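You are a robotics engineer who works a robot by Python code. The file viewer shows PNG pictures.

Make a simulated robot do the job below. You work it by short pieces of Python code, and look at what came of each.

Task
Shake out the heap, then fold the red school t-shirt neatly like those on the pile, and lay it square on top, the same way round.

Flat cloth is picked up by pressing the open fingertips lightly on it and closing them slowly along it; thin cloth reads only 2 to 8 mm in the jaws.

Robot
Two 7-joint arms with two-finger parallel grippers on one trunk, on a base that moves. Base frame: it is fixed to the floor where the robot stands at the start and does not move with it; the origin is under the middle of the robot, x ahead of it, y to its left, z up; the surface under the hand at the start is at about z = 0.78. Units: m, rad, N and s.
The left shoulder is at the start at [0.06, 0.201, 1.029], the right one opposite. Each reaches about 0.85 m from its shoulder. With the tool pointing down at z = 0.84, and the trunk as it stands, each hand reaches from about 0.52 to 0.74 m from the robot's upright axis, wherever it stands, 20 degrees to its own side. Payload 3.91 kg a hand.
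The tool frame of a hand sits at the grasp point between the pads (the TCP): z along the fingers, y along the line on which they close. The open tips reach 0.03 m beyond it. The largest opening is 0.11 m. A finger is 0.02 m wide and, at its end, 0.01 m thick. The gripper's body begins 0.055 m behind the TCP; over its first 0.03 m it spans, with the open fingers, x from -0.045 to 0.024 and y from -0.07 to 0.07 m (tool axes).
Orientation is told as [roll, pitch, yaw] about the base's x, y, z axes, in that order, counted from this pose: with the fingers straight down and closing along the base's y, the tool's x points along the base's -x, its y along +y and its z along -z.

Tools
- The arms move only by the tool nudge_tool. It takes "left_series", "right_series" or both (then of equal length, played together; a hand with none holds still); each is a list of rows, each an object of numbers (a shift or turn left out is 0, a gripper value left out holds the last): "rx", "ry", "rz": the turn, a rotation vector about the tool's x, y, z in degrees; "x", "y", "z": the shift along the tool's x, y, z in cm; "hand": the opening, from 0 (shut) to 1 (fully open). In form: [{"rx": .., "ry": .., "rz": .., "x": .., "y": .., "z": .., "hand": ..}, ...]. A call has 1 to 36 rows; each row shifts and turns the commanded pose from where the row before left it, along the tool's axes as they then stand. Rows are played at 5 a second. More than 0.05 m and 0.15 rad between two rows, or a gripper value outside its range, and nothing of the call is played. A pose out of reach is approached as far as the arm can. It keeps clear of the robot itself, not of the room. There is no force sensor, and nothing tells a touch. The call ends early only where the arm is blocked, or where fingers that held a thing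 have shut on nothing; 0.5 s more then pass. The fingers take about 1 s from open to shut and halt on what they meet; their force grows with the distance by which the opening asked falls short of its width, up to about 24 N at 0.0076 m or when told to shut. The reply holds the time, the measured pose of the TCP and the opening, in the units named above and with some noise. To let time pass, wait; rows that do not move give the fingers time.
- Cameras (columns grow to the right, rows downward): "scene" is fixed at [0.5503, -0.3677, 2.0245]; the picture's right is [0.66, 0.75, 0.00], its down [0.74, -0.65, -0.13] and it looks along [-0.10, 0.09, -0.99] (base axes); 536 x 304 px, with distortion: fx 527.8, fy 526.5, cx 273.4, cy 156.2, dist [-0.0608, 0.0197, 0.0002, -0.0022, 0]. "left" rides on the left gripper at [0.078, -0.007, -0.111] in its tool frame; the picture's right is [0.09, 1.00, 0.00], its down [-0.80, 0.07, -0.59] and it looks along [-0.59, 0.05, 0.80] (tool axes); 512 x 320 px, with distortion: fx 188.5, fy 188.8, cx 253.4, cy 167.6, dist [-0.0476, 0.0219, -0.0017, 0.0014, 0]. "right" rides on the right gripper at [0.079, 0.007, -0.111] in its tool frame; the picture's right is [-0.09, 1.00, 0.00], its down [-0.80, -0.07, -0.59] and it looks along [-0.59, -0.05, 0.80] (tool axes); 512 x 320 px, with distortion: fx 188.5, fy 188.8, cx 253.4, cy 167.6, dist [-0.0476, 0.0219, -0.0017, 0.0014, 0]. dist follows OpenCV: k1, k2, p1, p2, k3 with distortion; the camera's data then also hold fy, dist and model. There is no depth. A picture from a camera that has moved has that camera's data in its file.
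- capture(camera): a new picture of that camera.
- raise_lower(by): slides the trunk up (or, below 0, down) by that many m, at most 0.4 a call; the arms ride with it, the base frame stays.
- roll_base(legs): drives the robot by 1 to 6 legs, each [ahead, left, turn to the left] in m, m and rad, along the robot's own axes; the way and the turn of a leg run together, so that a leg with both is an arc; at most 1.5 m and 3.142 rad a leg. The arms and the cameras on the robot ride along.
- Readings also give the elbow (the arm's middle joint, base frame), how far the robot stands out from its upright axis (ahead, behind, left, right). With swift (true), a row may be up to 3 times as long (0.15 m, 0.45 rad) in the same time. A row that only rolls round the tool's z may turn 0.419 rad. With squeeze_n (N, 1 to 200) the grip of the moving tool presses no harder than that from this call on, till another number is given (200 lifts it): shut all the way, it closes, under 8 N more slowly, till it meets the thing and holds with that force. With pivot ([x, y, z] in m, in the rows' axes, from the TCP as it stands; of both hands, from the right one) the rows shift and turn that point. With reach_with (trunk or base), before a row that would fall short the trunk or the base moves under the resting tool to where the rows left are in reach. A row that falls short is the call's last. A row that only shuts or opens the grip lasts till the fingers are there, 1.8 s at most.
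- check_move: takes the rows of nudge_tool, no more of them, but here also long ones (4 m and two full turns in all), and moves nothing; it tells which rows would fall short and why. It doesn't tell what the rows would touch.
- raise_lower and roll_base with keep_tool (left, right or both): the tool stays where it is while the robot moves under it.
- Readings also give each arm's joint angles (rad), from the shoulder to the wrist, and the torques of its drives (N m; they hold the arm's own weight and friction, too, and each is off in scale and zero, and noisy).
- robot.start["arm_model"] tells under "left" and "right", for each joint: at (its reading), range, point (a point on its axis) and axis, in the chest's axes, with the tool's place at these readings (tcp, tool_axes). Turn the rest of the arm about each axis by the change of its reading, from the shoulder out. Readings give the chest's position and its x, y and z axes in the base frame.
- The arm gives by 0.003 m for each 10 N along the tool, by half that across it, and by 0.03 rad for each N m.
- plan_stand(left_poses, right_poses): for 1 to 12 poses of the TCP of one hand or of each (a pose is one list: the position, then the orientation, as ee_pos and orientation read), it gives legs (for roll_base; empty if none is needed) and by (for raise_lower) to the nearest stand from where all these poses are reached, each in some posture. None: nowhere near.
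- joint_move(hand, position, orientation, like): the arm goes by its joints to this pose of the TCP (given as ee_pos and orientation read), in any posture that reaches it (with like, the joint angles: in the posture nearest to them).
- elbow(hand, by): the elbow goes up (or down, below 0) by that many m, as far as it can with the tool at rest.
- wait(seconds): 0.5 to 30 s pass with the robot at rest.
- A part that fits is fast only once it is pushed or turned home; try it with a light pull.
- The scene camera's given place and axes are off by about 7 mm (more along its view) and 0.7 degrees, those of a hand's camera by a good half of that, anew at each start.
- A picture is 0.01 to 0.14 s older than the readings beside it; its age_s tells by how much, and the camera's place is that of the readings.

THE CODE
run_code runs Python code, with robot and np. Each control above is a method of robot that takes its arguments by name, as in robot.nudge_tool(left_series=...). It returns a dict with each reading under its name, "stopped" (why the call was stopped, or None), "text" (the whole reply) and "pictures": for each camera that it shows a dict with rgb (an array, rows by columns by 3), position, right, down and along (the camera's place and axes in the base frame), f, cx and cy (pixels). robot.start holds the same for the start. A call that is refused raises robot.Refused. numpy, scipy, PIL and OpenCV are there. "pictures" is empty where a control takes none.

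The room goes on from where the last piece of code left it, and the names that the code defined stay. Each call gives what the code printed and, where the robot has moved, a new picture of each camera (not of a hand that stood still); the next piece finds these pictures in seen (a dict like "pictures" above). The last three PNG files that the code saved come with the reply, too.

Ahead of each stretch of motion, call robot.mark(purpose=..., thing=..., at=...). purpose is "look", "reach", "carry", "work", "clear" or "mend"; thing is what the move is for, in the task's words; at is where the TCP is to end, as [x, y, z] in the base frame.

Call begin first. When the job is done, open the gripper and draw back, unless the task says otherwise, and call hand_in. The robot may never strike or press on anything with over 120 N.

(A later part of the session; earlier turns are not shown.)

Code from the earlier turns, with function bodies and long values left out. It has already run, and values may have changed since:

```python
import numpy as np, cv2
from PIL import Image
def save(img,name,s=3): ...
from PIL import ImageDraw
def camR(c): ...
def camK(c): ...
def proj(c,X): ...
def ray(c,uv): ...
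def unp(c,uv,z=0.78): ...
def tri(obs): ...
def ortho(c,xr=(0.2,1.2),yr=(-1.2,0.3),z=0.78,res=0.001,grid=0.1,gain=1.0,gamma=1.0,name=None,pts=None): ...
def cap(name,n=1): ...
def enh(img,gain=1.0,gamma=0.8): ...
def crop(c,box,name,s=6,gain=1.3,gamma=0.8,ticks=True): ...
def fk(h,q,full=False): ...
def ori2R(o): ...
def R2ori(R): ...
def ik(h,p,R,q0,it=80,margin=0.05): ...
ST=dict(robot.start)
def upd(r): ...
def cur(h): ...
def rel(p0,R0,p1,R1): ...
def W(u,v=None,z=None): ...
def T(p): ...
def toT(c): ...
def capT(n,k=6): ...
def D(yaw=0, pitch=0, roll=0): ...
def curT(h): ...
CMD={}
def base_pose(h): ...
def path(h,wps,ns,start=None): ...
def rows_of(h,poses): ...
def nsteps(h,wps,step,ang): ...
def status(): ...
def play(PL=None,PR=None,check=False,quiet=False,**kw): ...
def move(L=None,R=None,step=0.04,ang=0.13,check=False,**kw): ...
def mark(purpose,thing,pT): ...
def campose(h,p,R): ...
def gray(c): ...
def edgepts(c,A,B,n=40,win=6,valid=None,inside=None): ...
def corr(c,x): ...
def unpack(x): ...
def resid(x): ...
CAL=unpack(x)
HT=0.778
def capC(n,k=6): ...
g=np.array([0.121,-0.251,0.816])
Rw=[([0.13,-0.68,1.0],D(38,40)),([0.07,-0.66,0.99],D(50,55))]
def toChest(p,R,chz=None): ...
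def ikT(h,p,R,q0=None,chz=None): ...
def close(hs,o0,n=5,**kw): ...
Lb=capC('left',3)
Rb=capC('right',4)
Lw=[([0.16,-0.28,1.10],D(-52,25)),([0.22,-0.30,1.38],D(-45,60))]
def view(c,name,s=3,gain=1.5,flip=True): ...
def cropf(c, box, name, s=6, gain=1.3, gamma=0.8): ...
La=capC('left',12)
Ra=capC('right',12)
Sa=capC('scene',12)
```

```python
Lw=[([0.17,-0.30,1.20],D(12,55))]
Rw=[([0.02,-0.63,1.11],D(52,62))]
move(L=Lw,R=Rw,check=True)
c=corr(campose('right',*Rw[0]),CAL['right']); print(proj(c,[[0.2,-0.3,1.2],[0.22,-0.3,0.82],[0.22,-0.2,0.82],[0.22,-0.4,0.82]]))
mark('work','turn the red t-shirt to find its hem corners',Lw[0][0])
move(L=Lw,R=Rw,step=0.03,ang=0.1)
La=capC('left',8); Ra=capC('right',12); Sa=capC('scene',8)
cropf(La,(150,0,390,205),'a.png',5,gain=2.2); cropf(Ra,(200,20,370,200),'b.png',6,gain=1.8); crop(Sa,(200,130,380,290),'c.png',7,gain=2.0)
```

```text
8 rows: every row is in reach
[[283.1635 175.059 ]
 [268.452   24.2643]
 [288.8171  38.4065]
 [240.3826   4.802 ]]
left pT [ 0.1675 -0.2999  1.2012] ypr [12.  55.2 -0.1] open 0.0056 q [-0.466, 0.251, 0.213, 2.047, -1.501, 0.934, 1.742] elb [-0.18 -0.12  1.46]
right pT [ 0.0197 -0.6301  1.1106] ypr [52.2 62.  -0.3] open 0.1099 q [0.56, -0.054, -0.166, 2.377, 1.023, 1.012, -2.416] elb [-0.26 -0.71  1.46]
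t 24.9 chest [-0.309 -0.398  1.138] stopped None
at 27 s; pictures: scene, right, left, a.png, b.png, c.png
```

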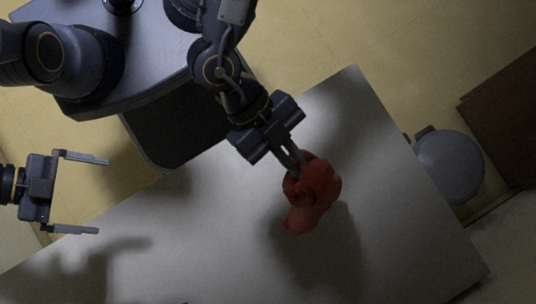

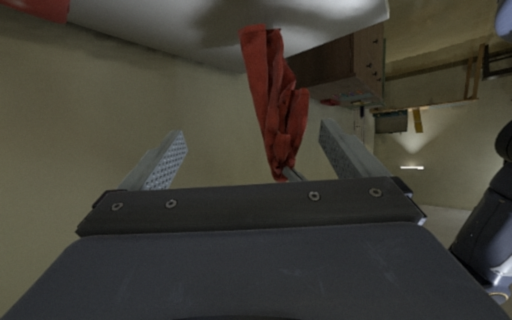

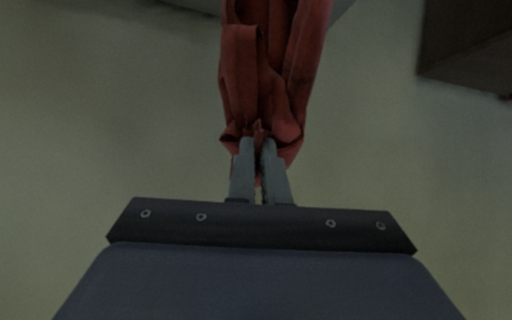

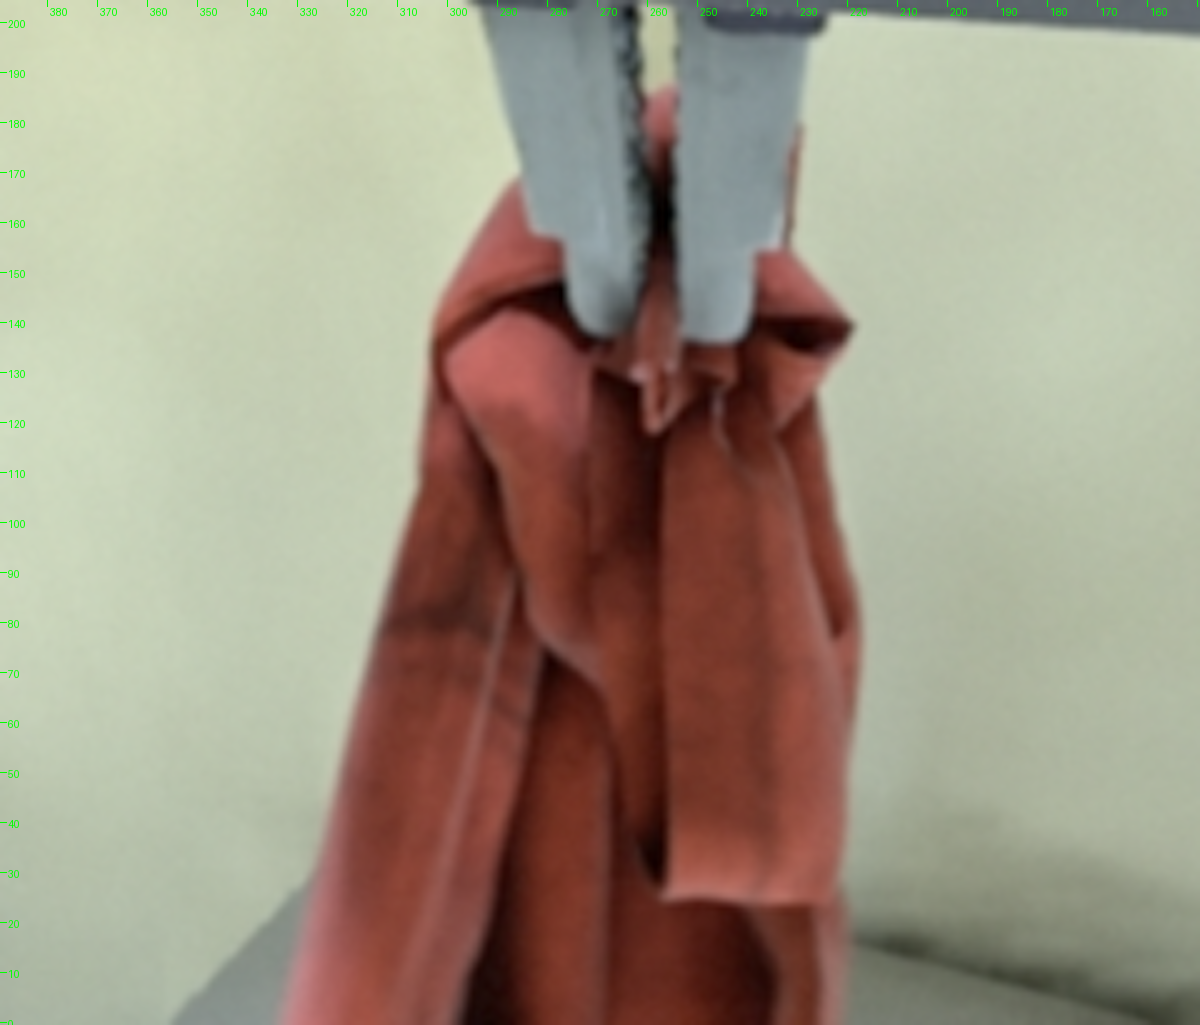

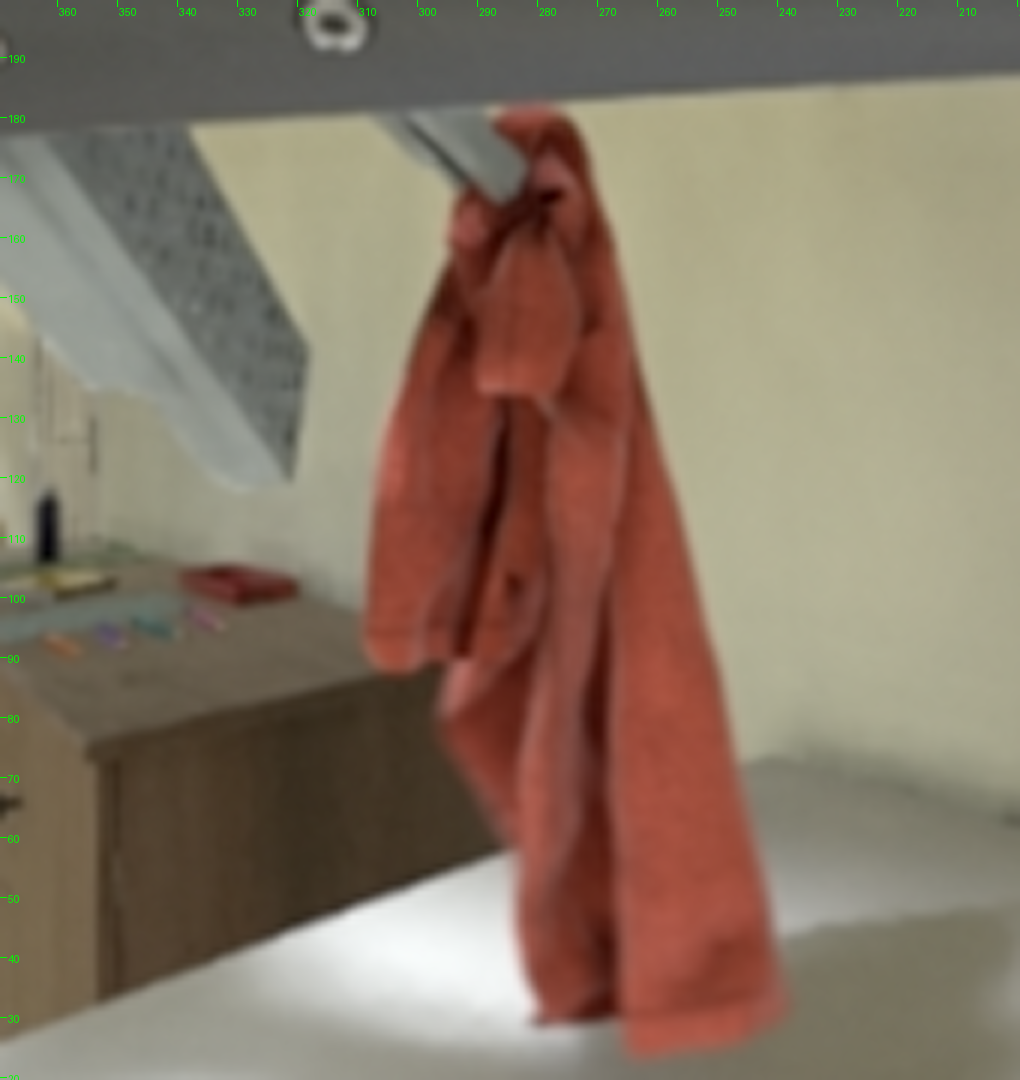

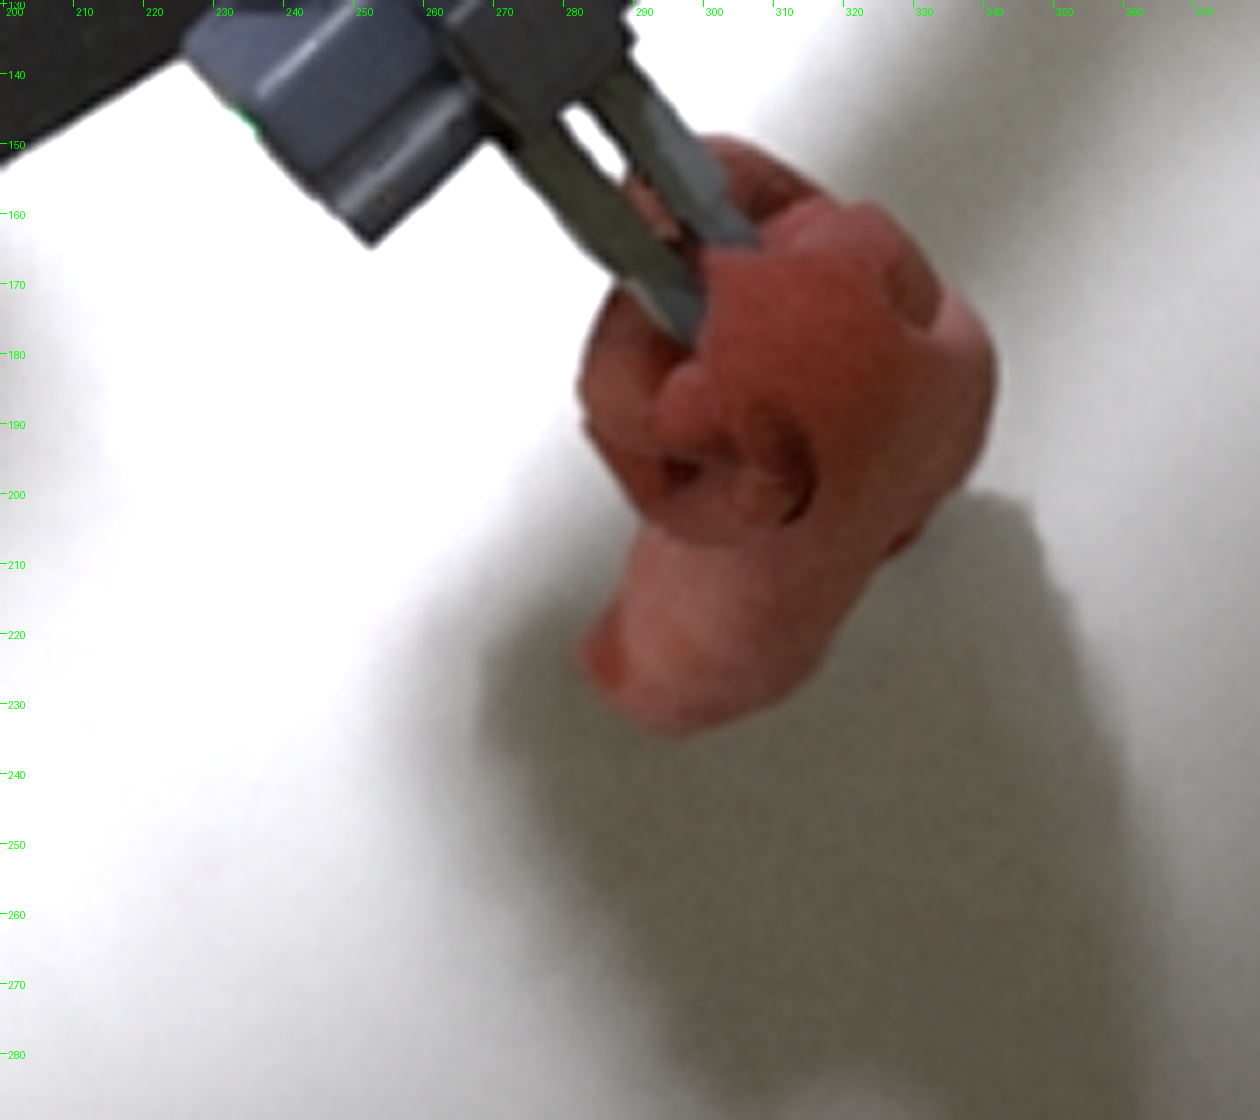

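```python
print(tri([(Ra,[265,24]),(Sa,[283,223])]), tri([(Ra,[238,32]),(Sa,[302,233])]))
Lw=[([0.19,-0.33,1.21],D(45,28)),([0.20,-0.36,1.21],D(100,5))]
move(L=Lw,check=True)
q=None
for w in Lw:
    q,e=ikT('left',*w,q0=q); print(q,e)
```

```text
(array([ 0.2266, -0.3448,  0.8357]), [array([-9.4,  1.1]), array([ 0.6, -9.8])]) (array([ 0.2888, -0.3349,  0.8226]), [array([ 1.3, -0.1]), array([-0.3,  1.4])])
14 rows: every row is in reach
[-0.5005  0.5592  0.2131  1.4178 -0.8766  1.4452  1.6523] 8.512516871787455e-06
[-0.4593  0.7128  0.1407  1.0572 -0.4459  1.6379  2.3529] 5.999746969717006e-06
at 28 s; pictures: scene
```

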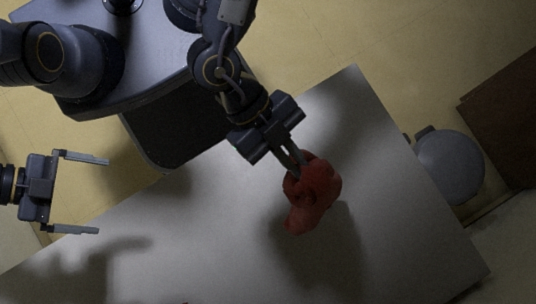

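```python
mark('work','turn the red t-shirt to find its hem corners',Lw[-1][0])
move(L=Lw,step=0.03,ang=0.12)
Rprev,Sprev=Ra,Sa
La=capC('left',8); Ra=capC('right',14); Sa=capC('scene',8)
view(La,'a.png',2.5,gain=1.8); cropf(Ra,(170,0,340,200),'b.png',6,gain=1.9); crop(Sa,(180,130,380,300),'c.png',6,gain=2.0)
```

```text
left pT [ 0.1983 -0.3606  1.2115] ypr [100.1   4.8   0.1] open 0.0043 q [-0.466, 0.696, 0.131, 1.073, -0.435, 1.634, 2.354] elb [-0.06 -0.2   1.42]
right pT [ 0.0201 -0.6305  1.1104] ypr [52.2 62.  -0.2] open 0.1099 q [0.56, -0.054, -0.166, 2.377, 1.021, 1.014, -2.416] elb [-0.27 -0.71  1.46]
t 31.2 chest [-0.308 -0.398  1.138] stopped None
at 32 s; pictures: scene, left, a.png, b.png, c.png
```

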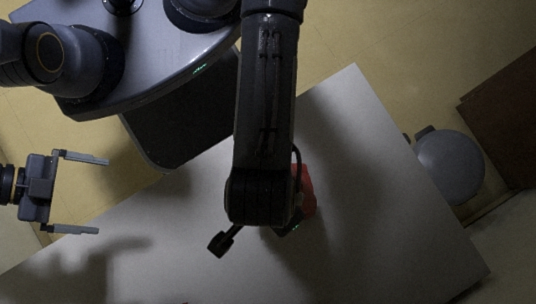

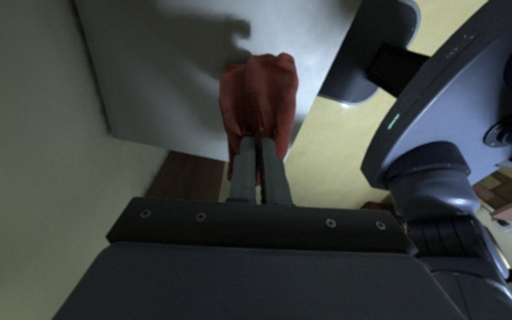

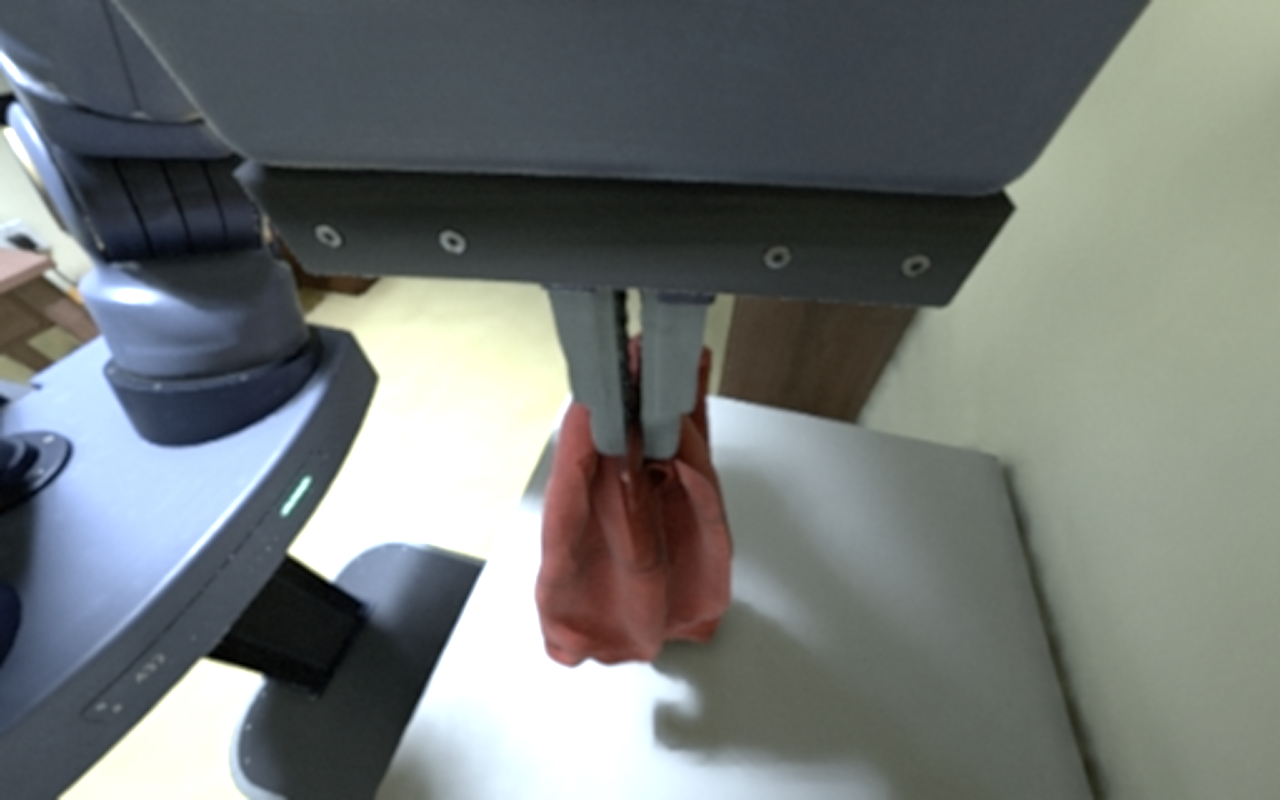

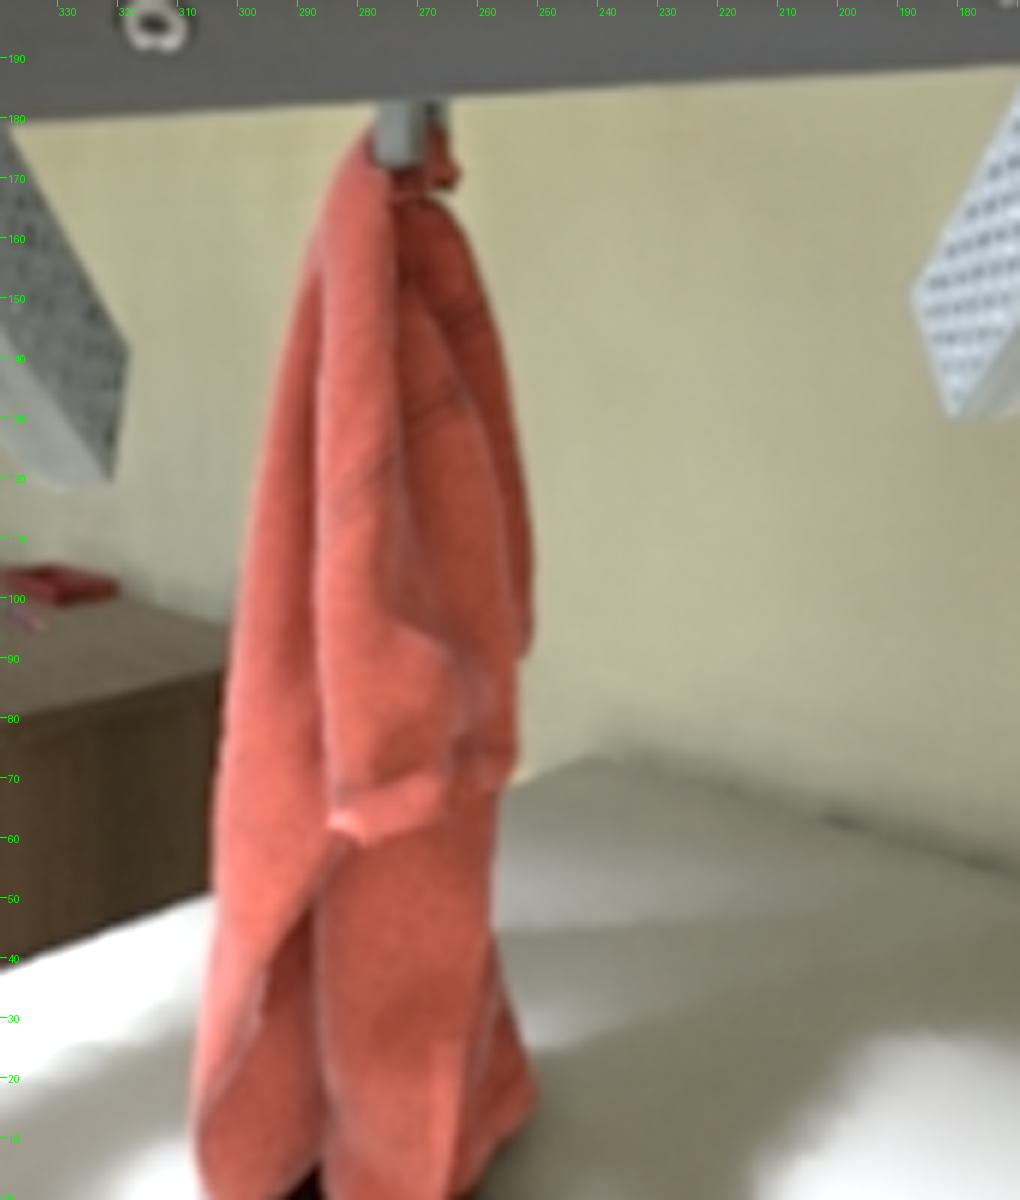

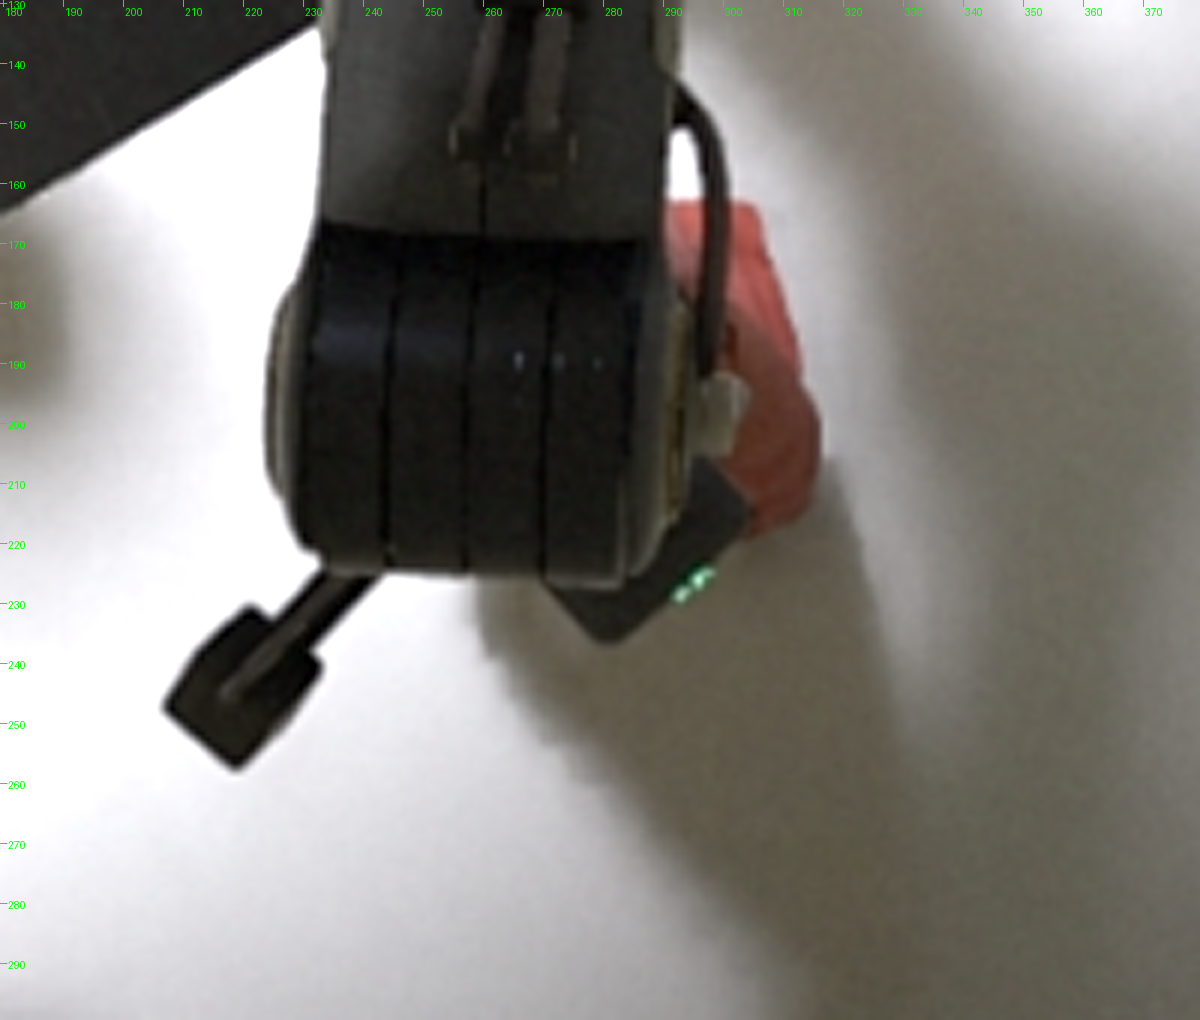

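```python
Lw=[([0.20,-0.41,1.19],D(98,5)),([0.20,-0.33,1.08],D(95,3)),([0.20,-0.21,0.95],D(92,0)),([0.20,-0.09,0.86],D(90,0))]
Rw=[([0.03,-0.63,1.10],D(52,57)),([0.05,-0.62,1.07],D(52,45)),([0.07,-0.61,1.04],D(52,33)),([0.09,-0.60,1.02],D(52,22))]
move(L=Lw,R=Rw,check=True)
mark('work','lay the red t-shirt out to bare its hem',Lw[-1][0])
move(L=Lw,R=Rw,step=0.035)
La=capC('left',6); Ra=capC('right',10); Sa=capC('scene',8)
view(La,'a.png',2.5,gain=1.5); view(Ra,'b.png',3,gain=1.5); ortho(Sa,xr=(-0.05,0.5),yr=(-0.7,0.05),z=HT+.005,res=0.0006,grid=0.05,gain=1.6,name='c.png')
```

```text
15 rows: every row is in reach
left pT [ 0.1988 -0.0901  0.8614] ypr [90.2  0.1 -0.1] open 0.0043 q [0.297, 0.902, 0.045, 1.55, -0.616, 0.682, 1.782] elb [ 0.   -0.05  1.31]
right pT [ 0.0903 -0.6001  1.0207] ypr [52.5 22.3 -0.5] open 0.1099 q [-0.005, 0.265, -0.14, 2.171, 0.063, 0.463, -1.133] elb [-0.16 -0.71  1.45]
t 36.0 chest [-0.308 -0.397  1.139] stopped None
at 36 s; pictures: scene, right, left, a.png, b.png, c.png
```

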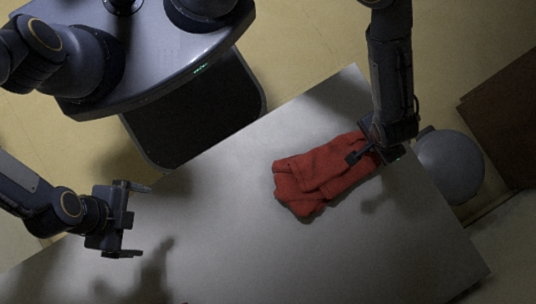

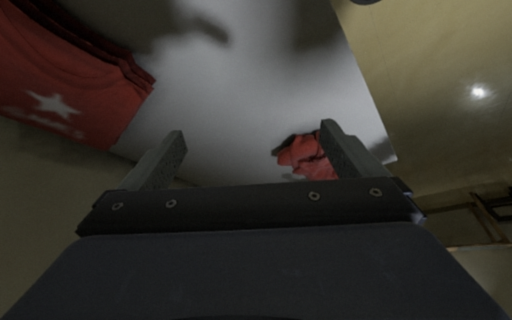

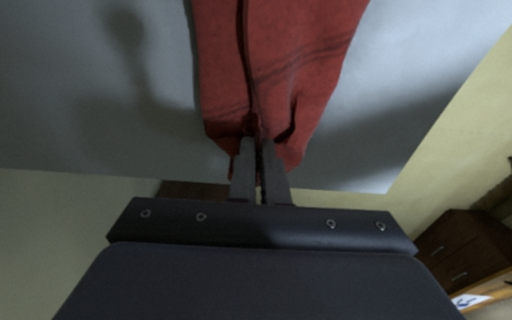

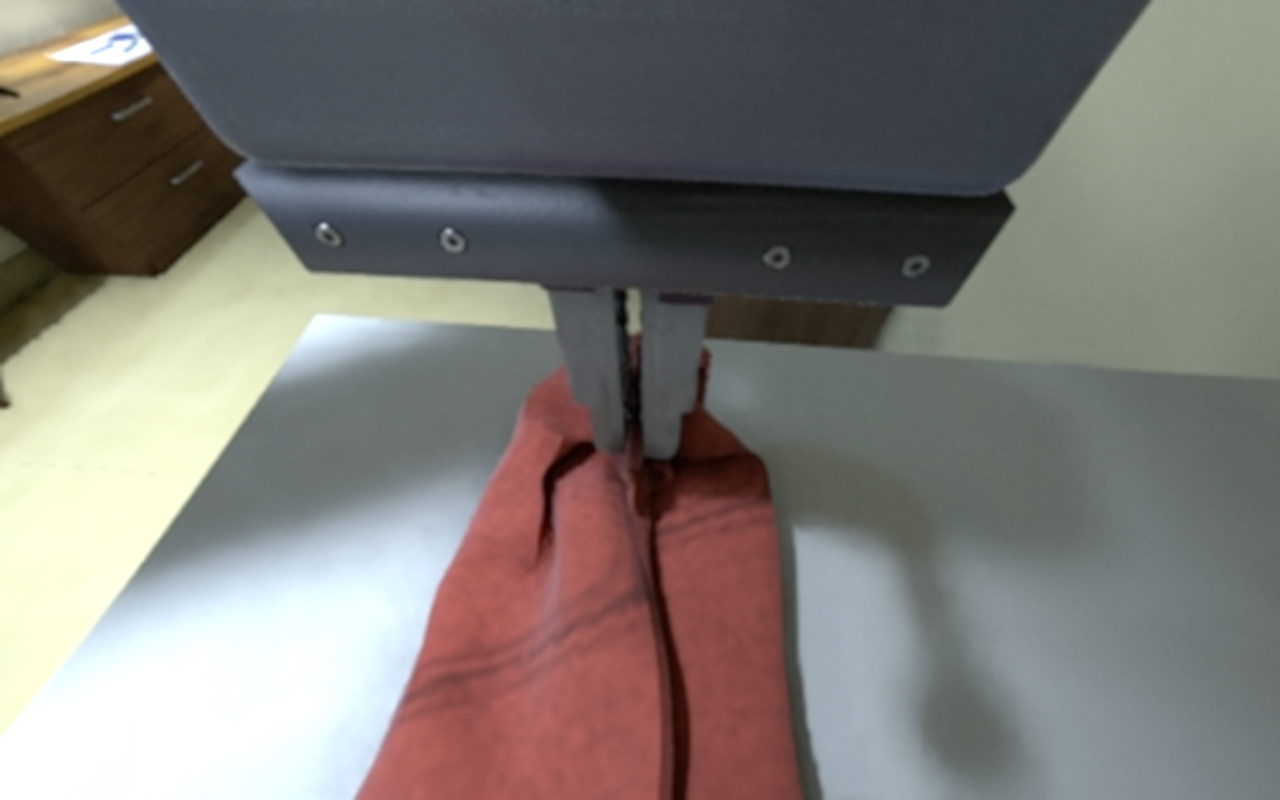

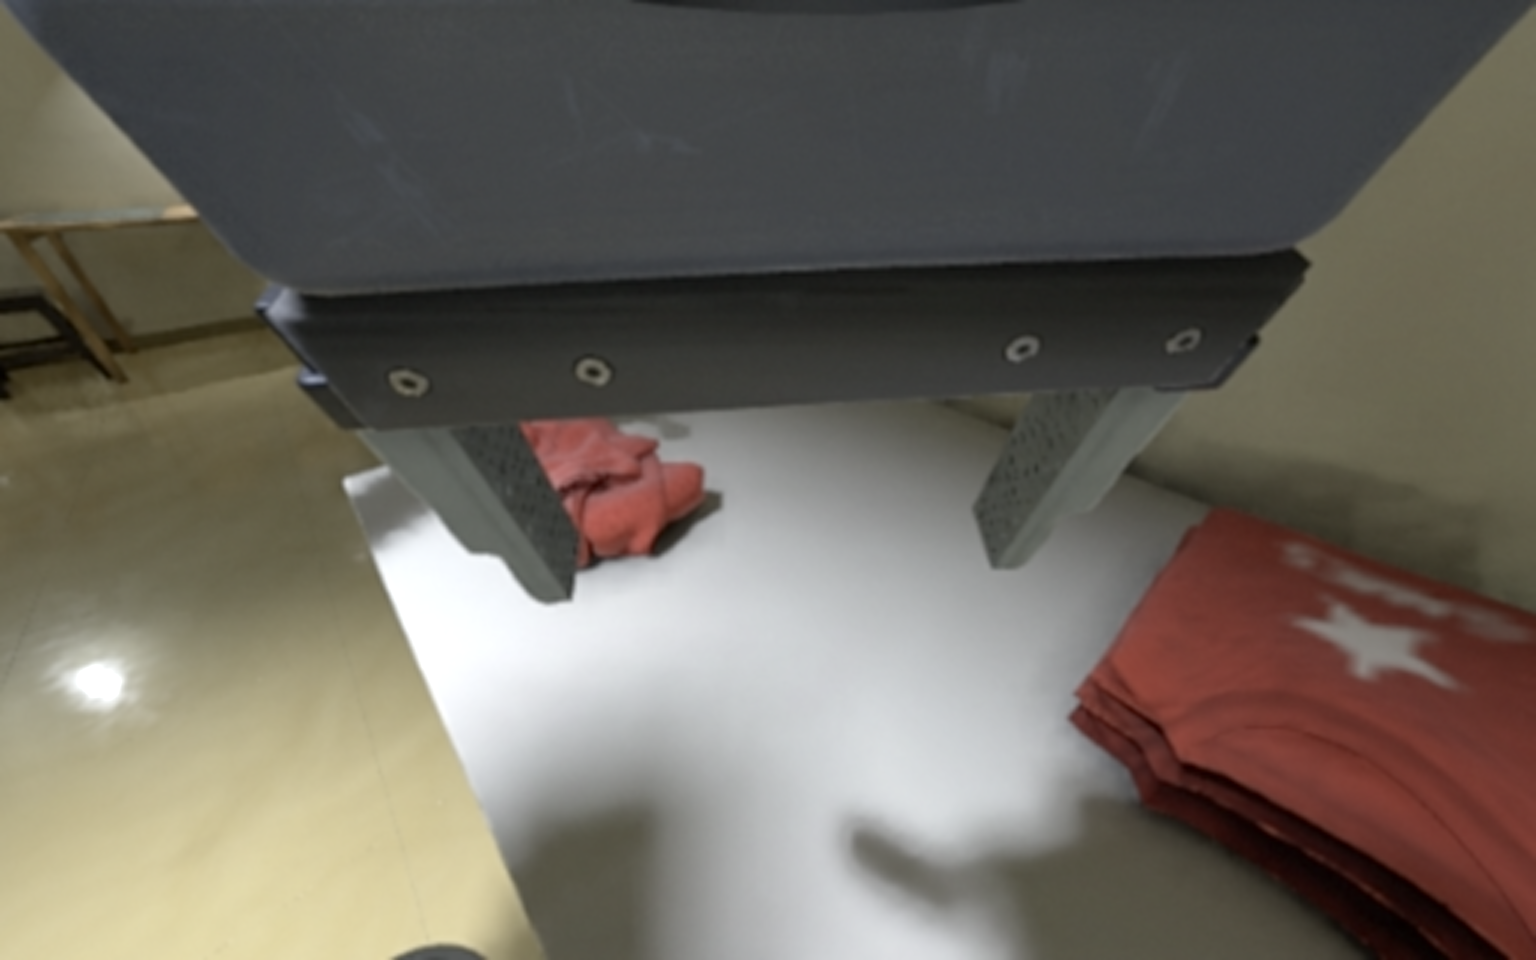

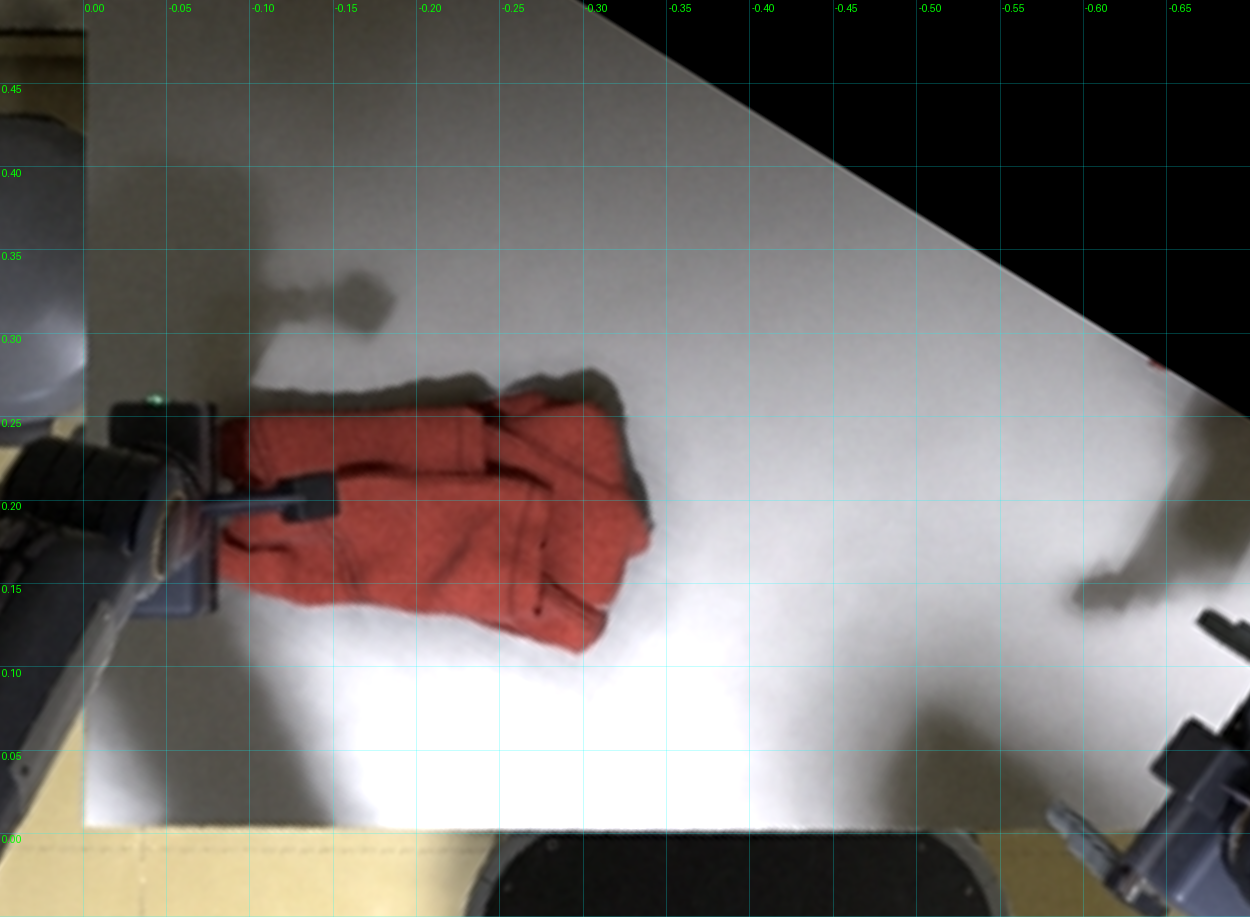

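```python
Lw=[([0.20,-0.20,1.05],D(65,8)),([0.19,-0.29,1.38],D(10,38))]
Rw=[([0.06,-0.615,1.06],D(52,38)),([0.02,-0.63,1.12],D(52,60))]
move(L=Lw,R=Rw,check=True)
mark('work','lift and shake out the red t-shirt',Lw[-1][0])
move(L=Lw,R=Rw,step=0.045,ang=0.14)
Ra=capC('right',6); cropf(Ra,(190,0,360,200),'a.png',5,gain=1.9)
p,R=base_pose('left')
sh=[]
for k in range(2):
    sh+=[(p+[0,0,-0.09],R,None),(p+[0,0,-0.09],R,None),(p,R,None),(p,R,None)]
play(sh,check=True)
if ST['left_opening']>0.002:
    play(sh,swift=True)
La=capC('left',6); Ra=capC('right',12); Sa=capC('scene',8)
cropf(Ra,(190,0,360,200),'b.png',6,gain=1.9); cropf(La,(150,0,390,205),'c.png',5,gain=2.2)
```

```text
15 rows: every row is in reach
left pT [ 0.1885 -0.2887  1.3814] ypr [10.3 37.8 -0.1] open 0.0043 q [-0.346, 0.279, 0.44, 1.264, -0.883, 1.426, 0.857] elb [-0.16 -0.11  1.46]
right pT [ 0.0193 -0.6303  1.1191] ypr [52.1 60.1 -0.2] open 0.1099 q [0.503, -0.103, -0.187, 2.367, 0.97, 0.991, -2.32] elb [-0.28 -0.7   1.46]
t 39.8 chest [-0.309 -0.398  1.139] stopped None
8 rows: every row is in reach
left pT [ 0.1881 -0.2888  1.3816] ypr [10.3 37.8 -0.2] open 0.0043 q [-0.332, 0.281, 0.457, 1.264, -0.888, 1.429, 0.86] elb [-0.16 -0.11  1.45]
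right pT [ 0.0194 -0.6303  1.1192] ypr [52.1 60.1 -0.2] open 0.1099 q [0.503, -0.103, -0.185, 2.365, 0.969, 0.991, -2.318] elb [-0.28 -0.7   1.46]
t 43.1 chest [-0.309 -0.398  1.139] stopped None
at 44 s; pictures: scene, right, left, a.png, b.png, c.png
```

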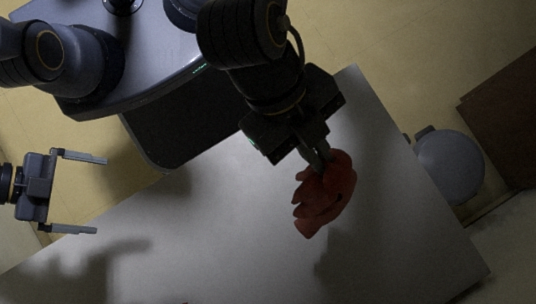

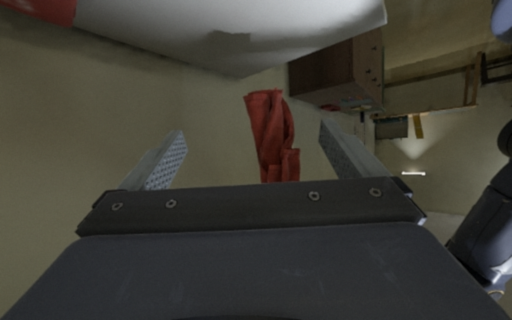

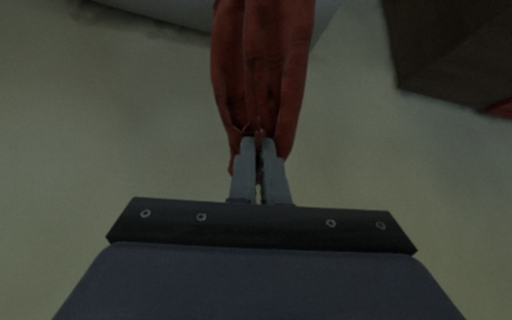

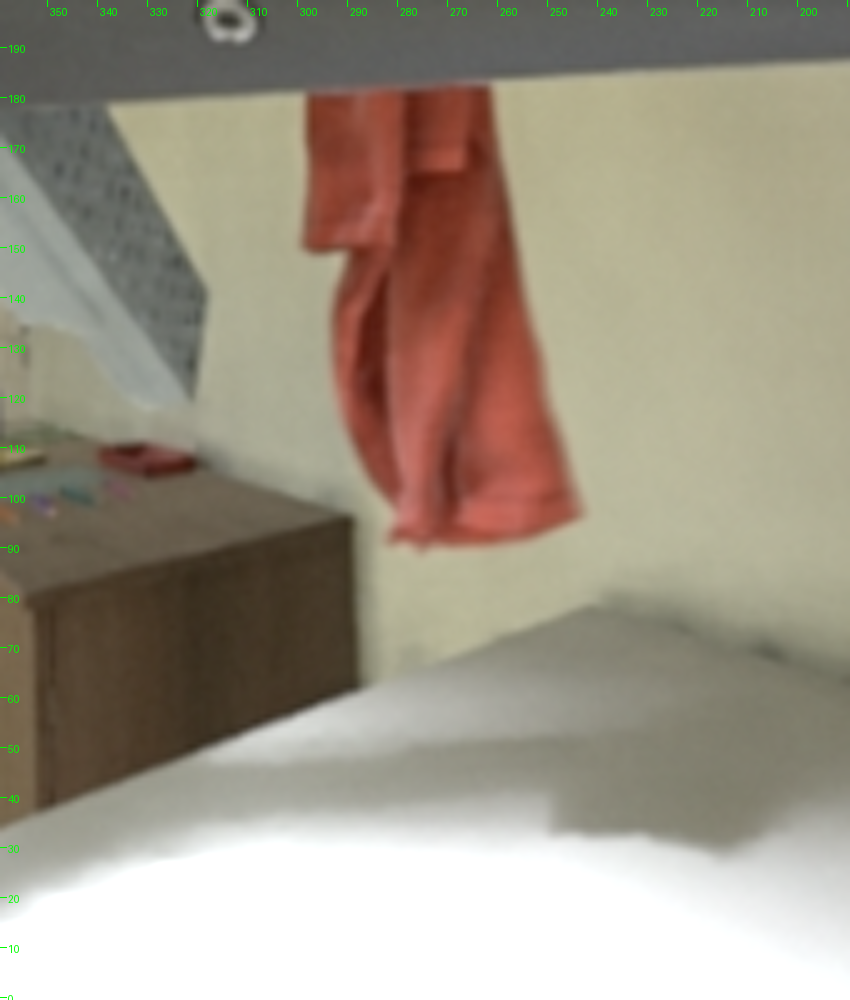

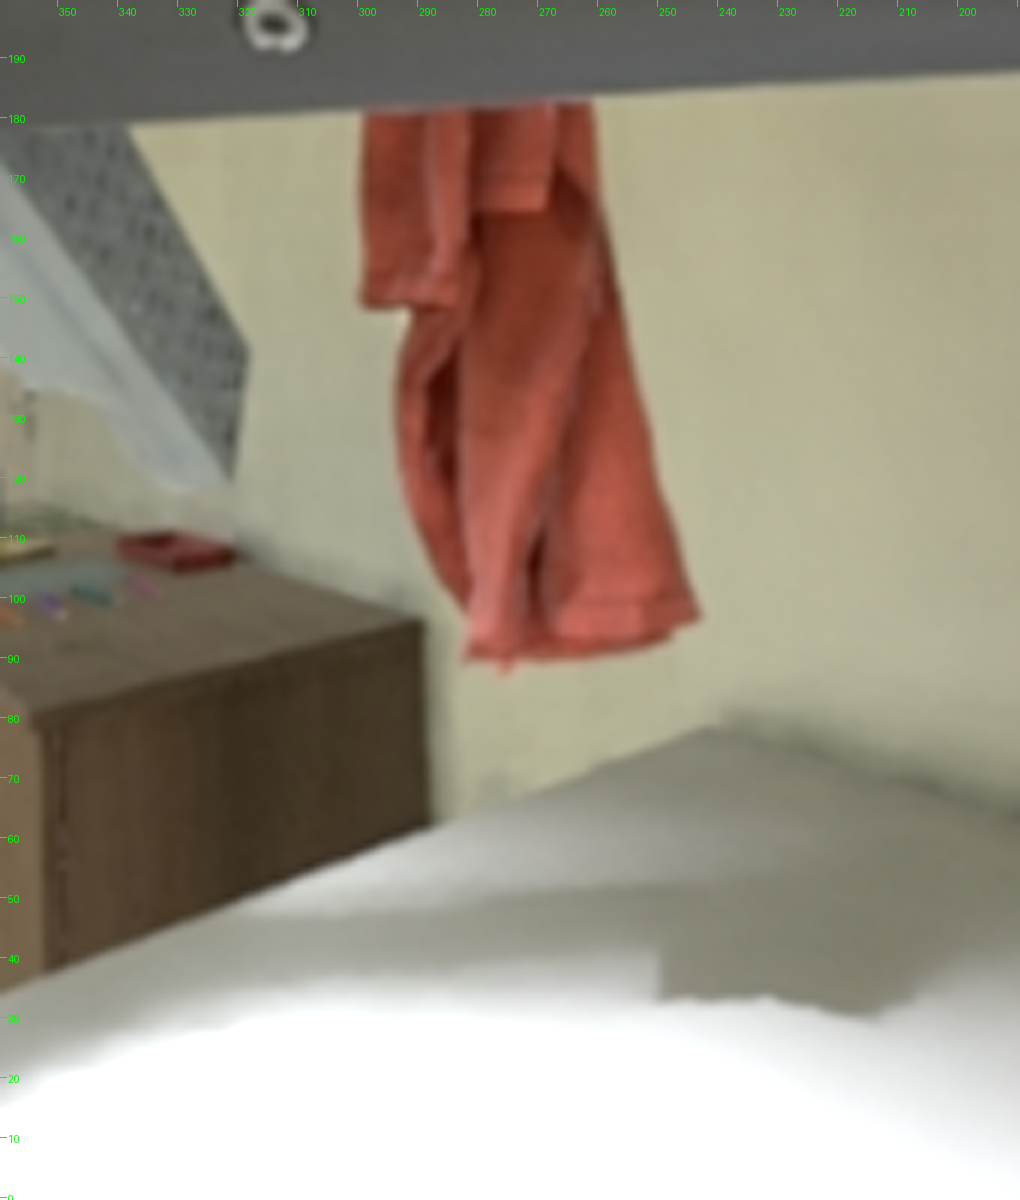

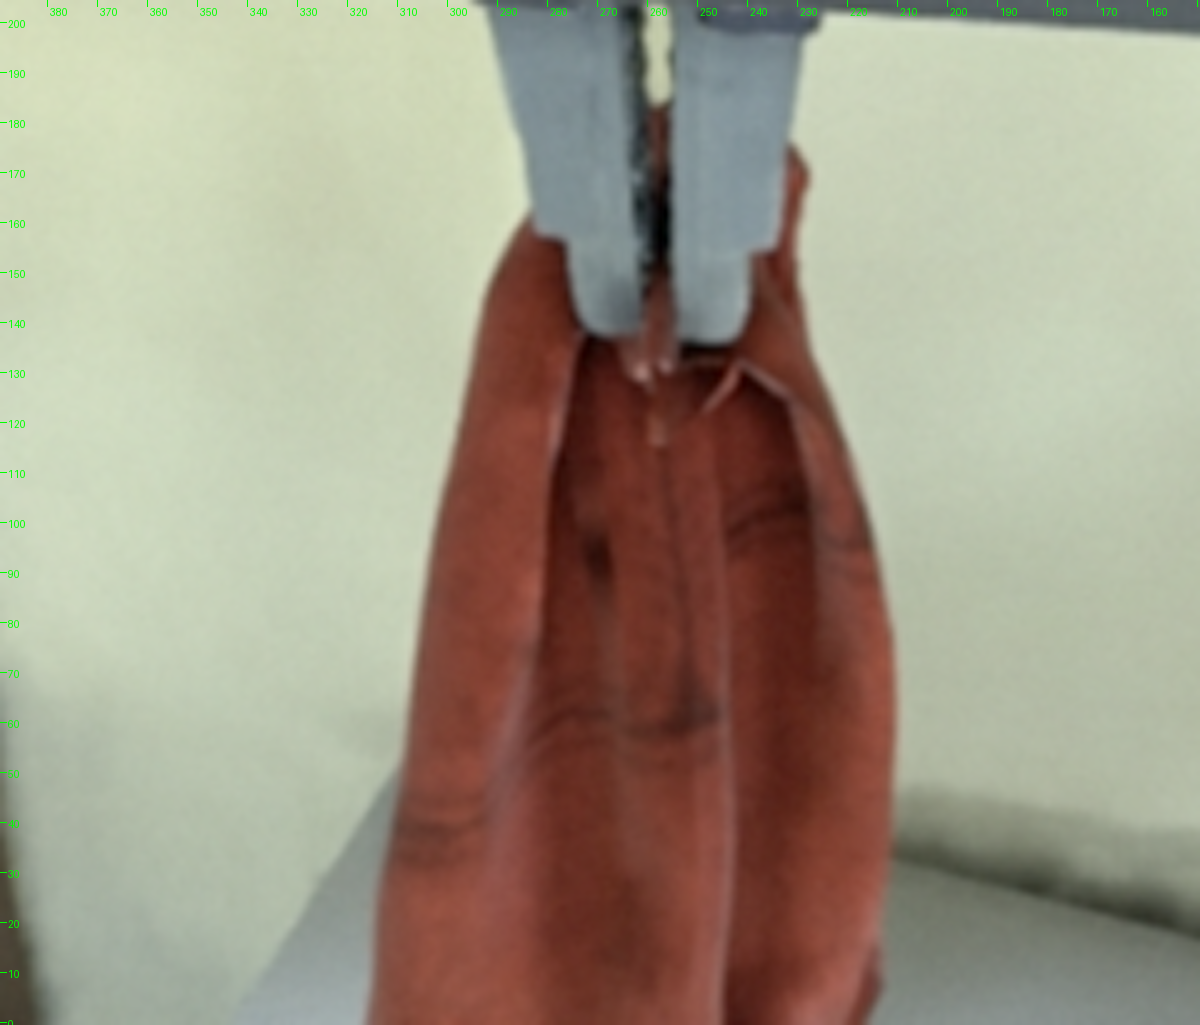

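```python
Ra=capC('right',16); Sa=capC('scene',12)
cropf(Ra,(232,78,312,182),'b.png',10,gain=1.9); crop(Sa,(280,140,370,250),'c.png',9,gain=2.6)
def epi(c1,uv,c2,zs):
    for z in zs:
        X=unp(c1,[uv],z)[0]; print(X,proj(c2,X)[0])
epi(Sa,[308,238],Ra,[0.96,0.98,1.0,1.02]); print(); epi(Sa,[294,223],Ra,[0.96,0.98,1.0,1.02])
```

```text
[ 0.2958 -0.3341  0.96  ] [242.1138  89.9623]
[ 0.2948 -0.3351  0.98  ] [242.6667  97.3427]
[ 0.2937 -0.3361  1.    ] [243.2209 104.7197]
[ 0.2927 -0.3371  1.02  ] [243.7762 112.0918]

[ 0.2558 -0.342   0.96  ] [251.2174  85.5848]
[ 0.2555 -0.3428  0.98  ] [251.6182  93.5333]
[ 0.2552 -0.3437  1.    ] [252.0187 101.4588]
[ 0.2549 -0.3445  1.02  ] [252.4187 109.3596]
at 44 s; pictures: b.png, c.png
```

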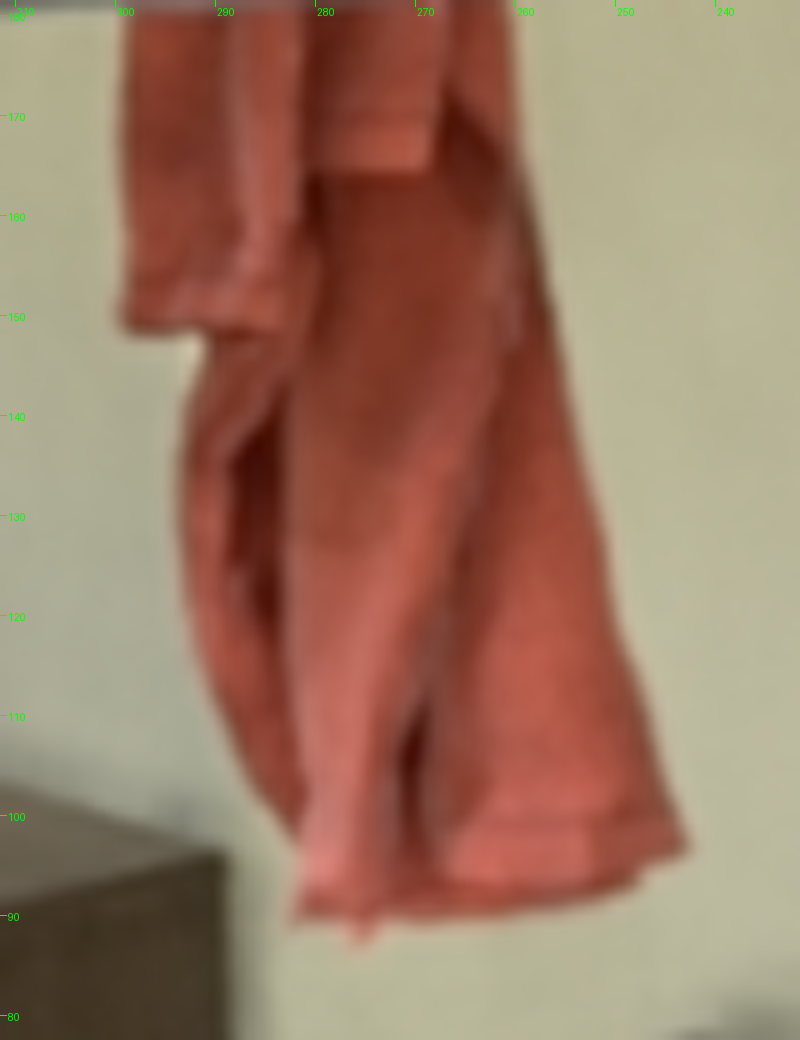

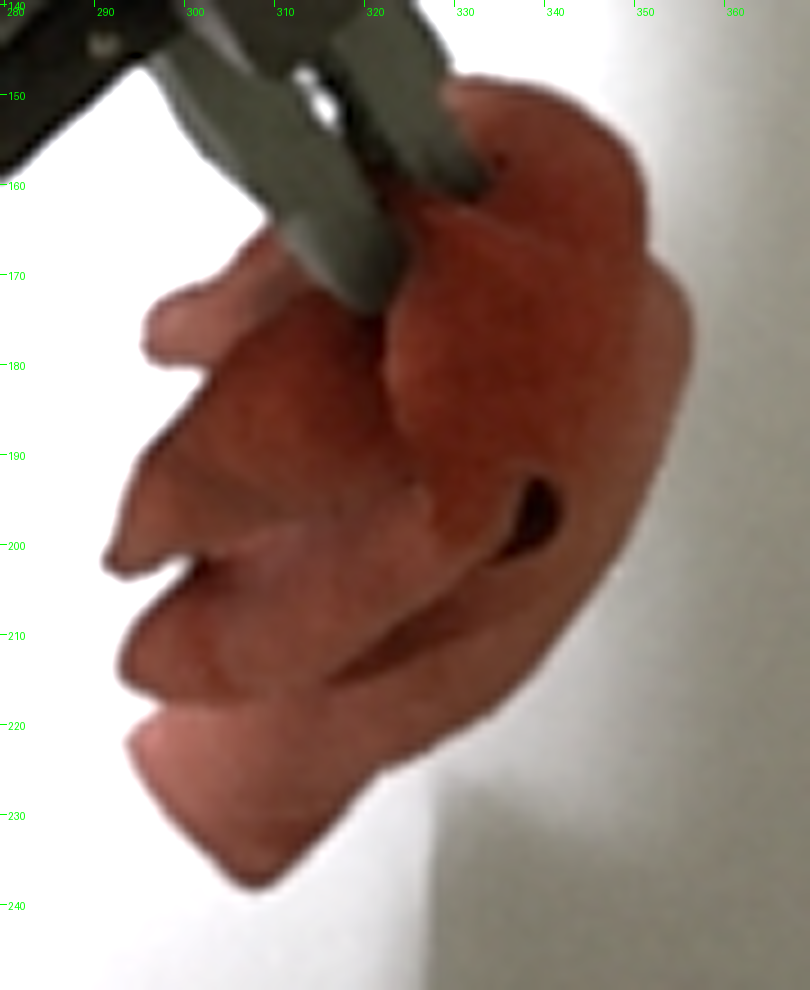

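```python
Lw=[([0.26,-0.30,1.38],D(-78,38))]
Rw=[([0.13,-0.52,1.03],D(55,68),0.8)]
move(L=Lw,R=Rw,check=True)
mark('reach','lowest hem of the red t-shirt',Rw[-1][0])
move(L=Lw,R=Rw,step=0.03,ang=0.12)
robot.wait(seconds=0.7)
Rprev=Ra
Ra=capC('right',14); Sa=capC('scene',10)
cropf(Ra,(160,20,350,200),'b.png',6,gain=1.9); crop(Sa,(220,150,380,300),'c.png',6,gain=2.4)
```

```text
12 rows: every row is in reach
left pT [ 0.2581 -0.2988  1.3819] ypr [-77.6  38.1  -0.3] open 0.0043 q [-0.033, 0.707, 0.733, 0.522, -0.271, 1.754, -0.904] elb [-0.03 -0.11  1.38]
right pT [ 0.1301 -0.5205  1.0305] ypr [55.3 68.  -0.4] open 0.0881 q [0.367, 0.538, 0.075, 2.253, 1.71, 0.773, -2.96] elb [-0.09 -0.76  1.39]
t 47.4 chest [-0.308 -0.397  1.139] stopped None
at 49 s; pictures: scene, right, left, b.png, c.png
```

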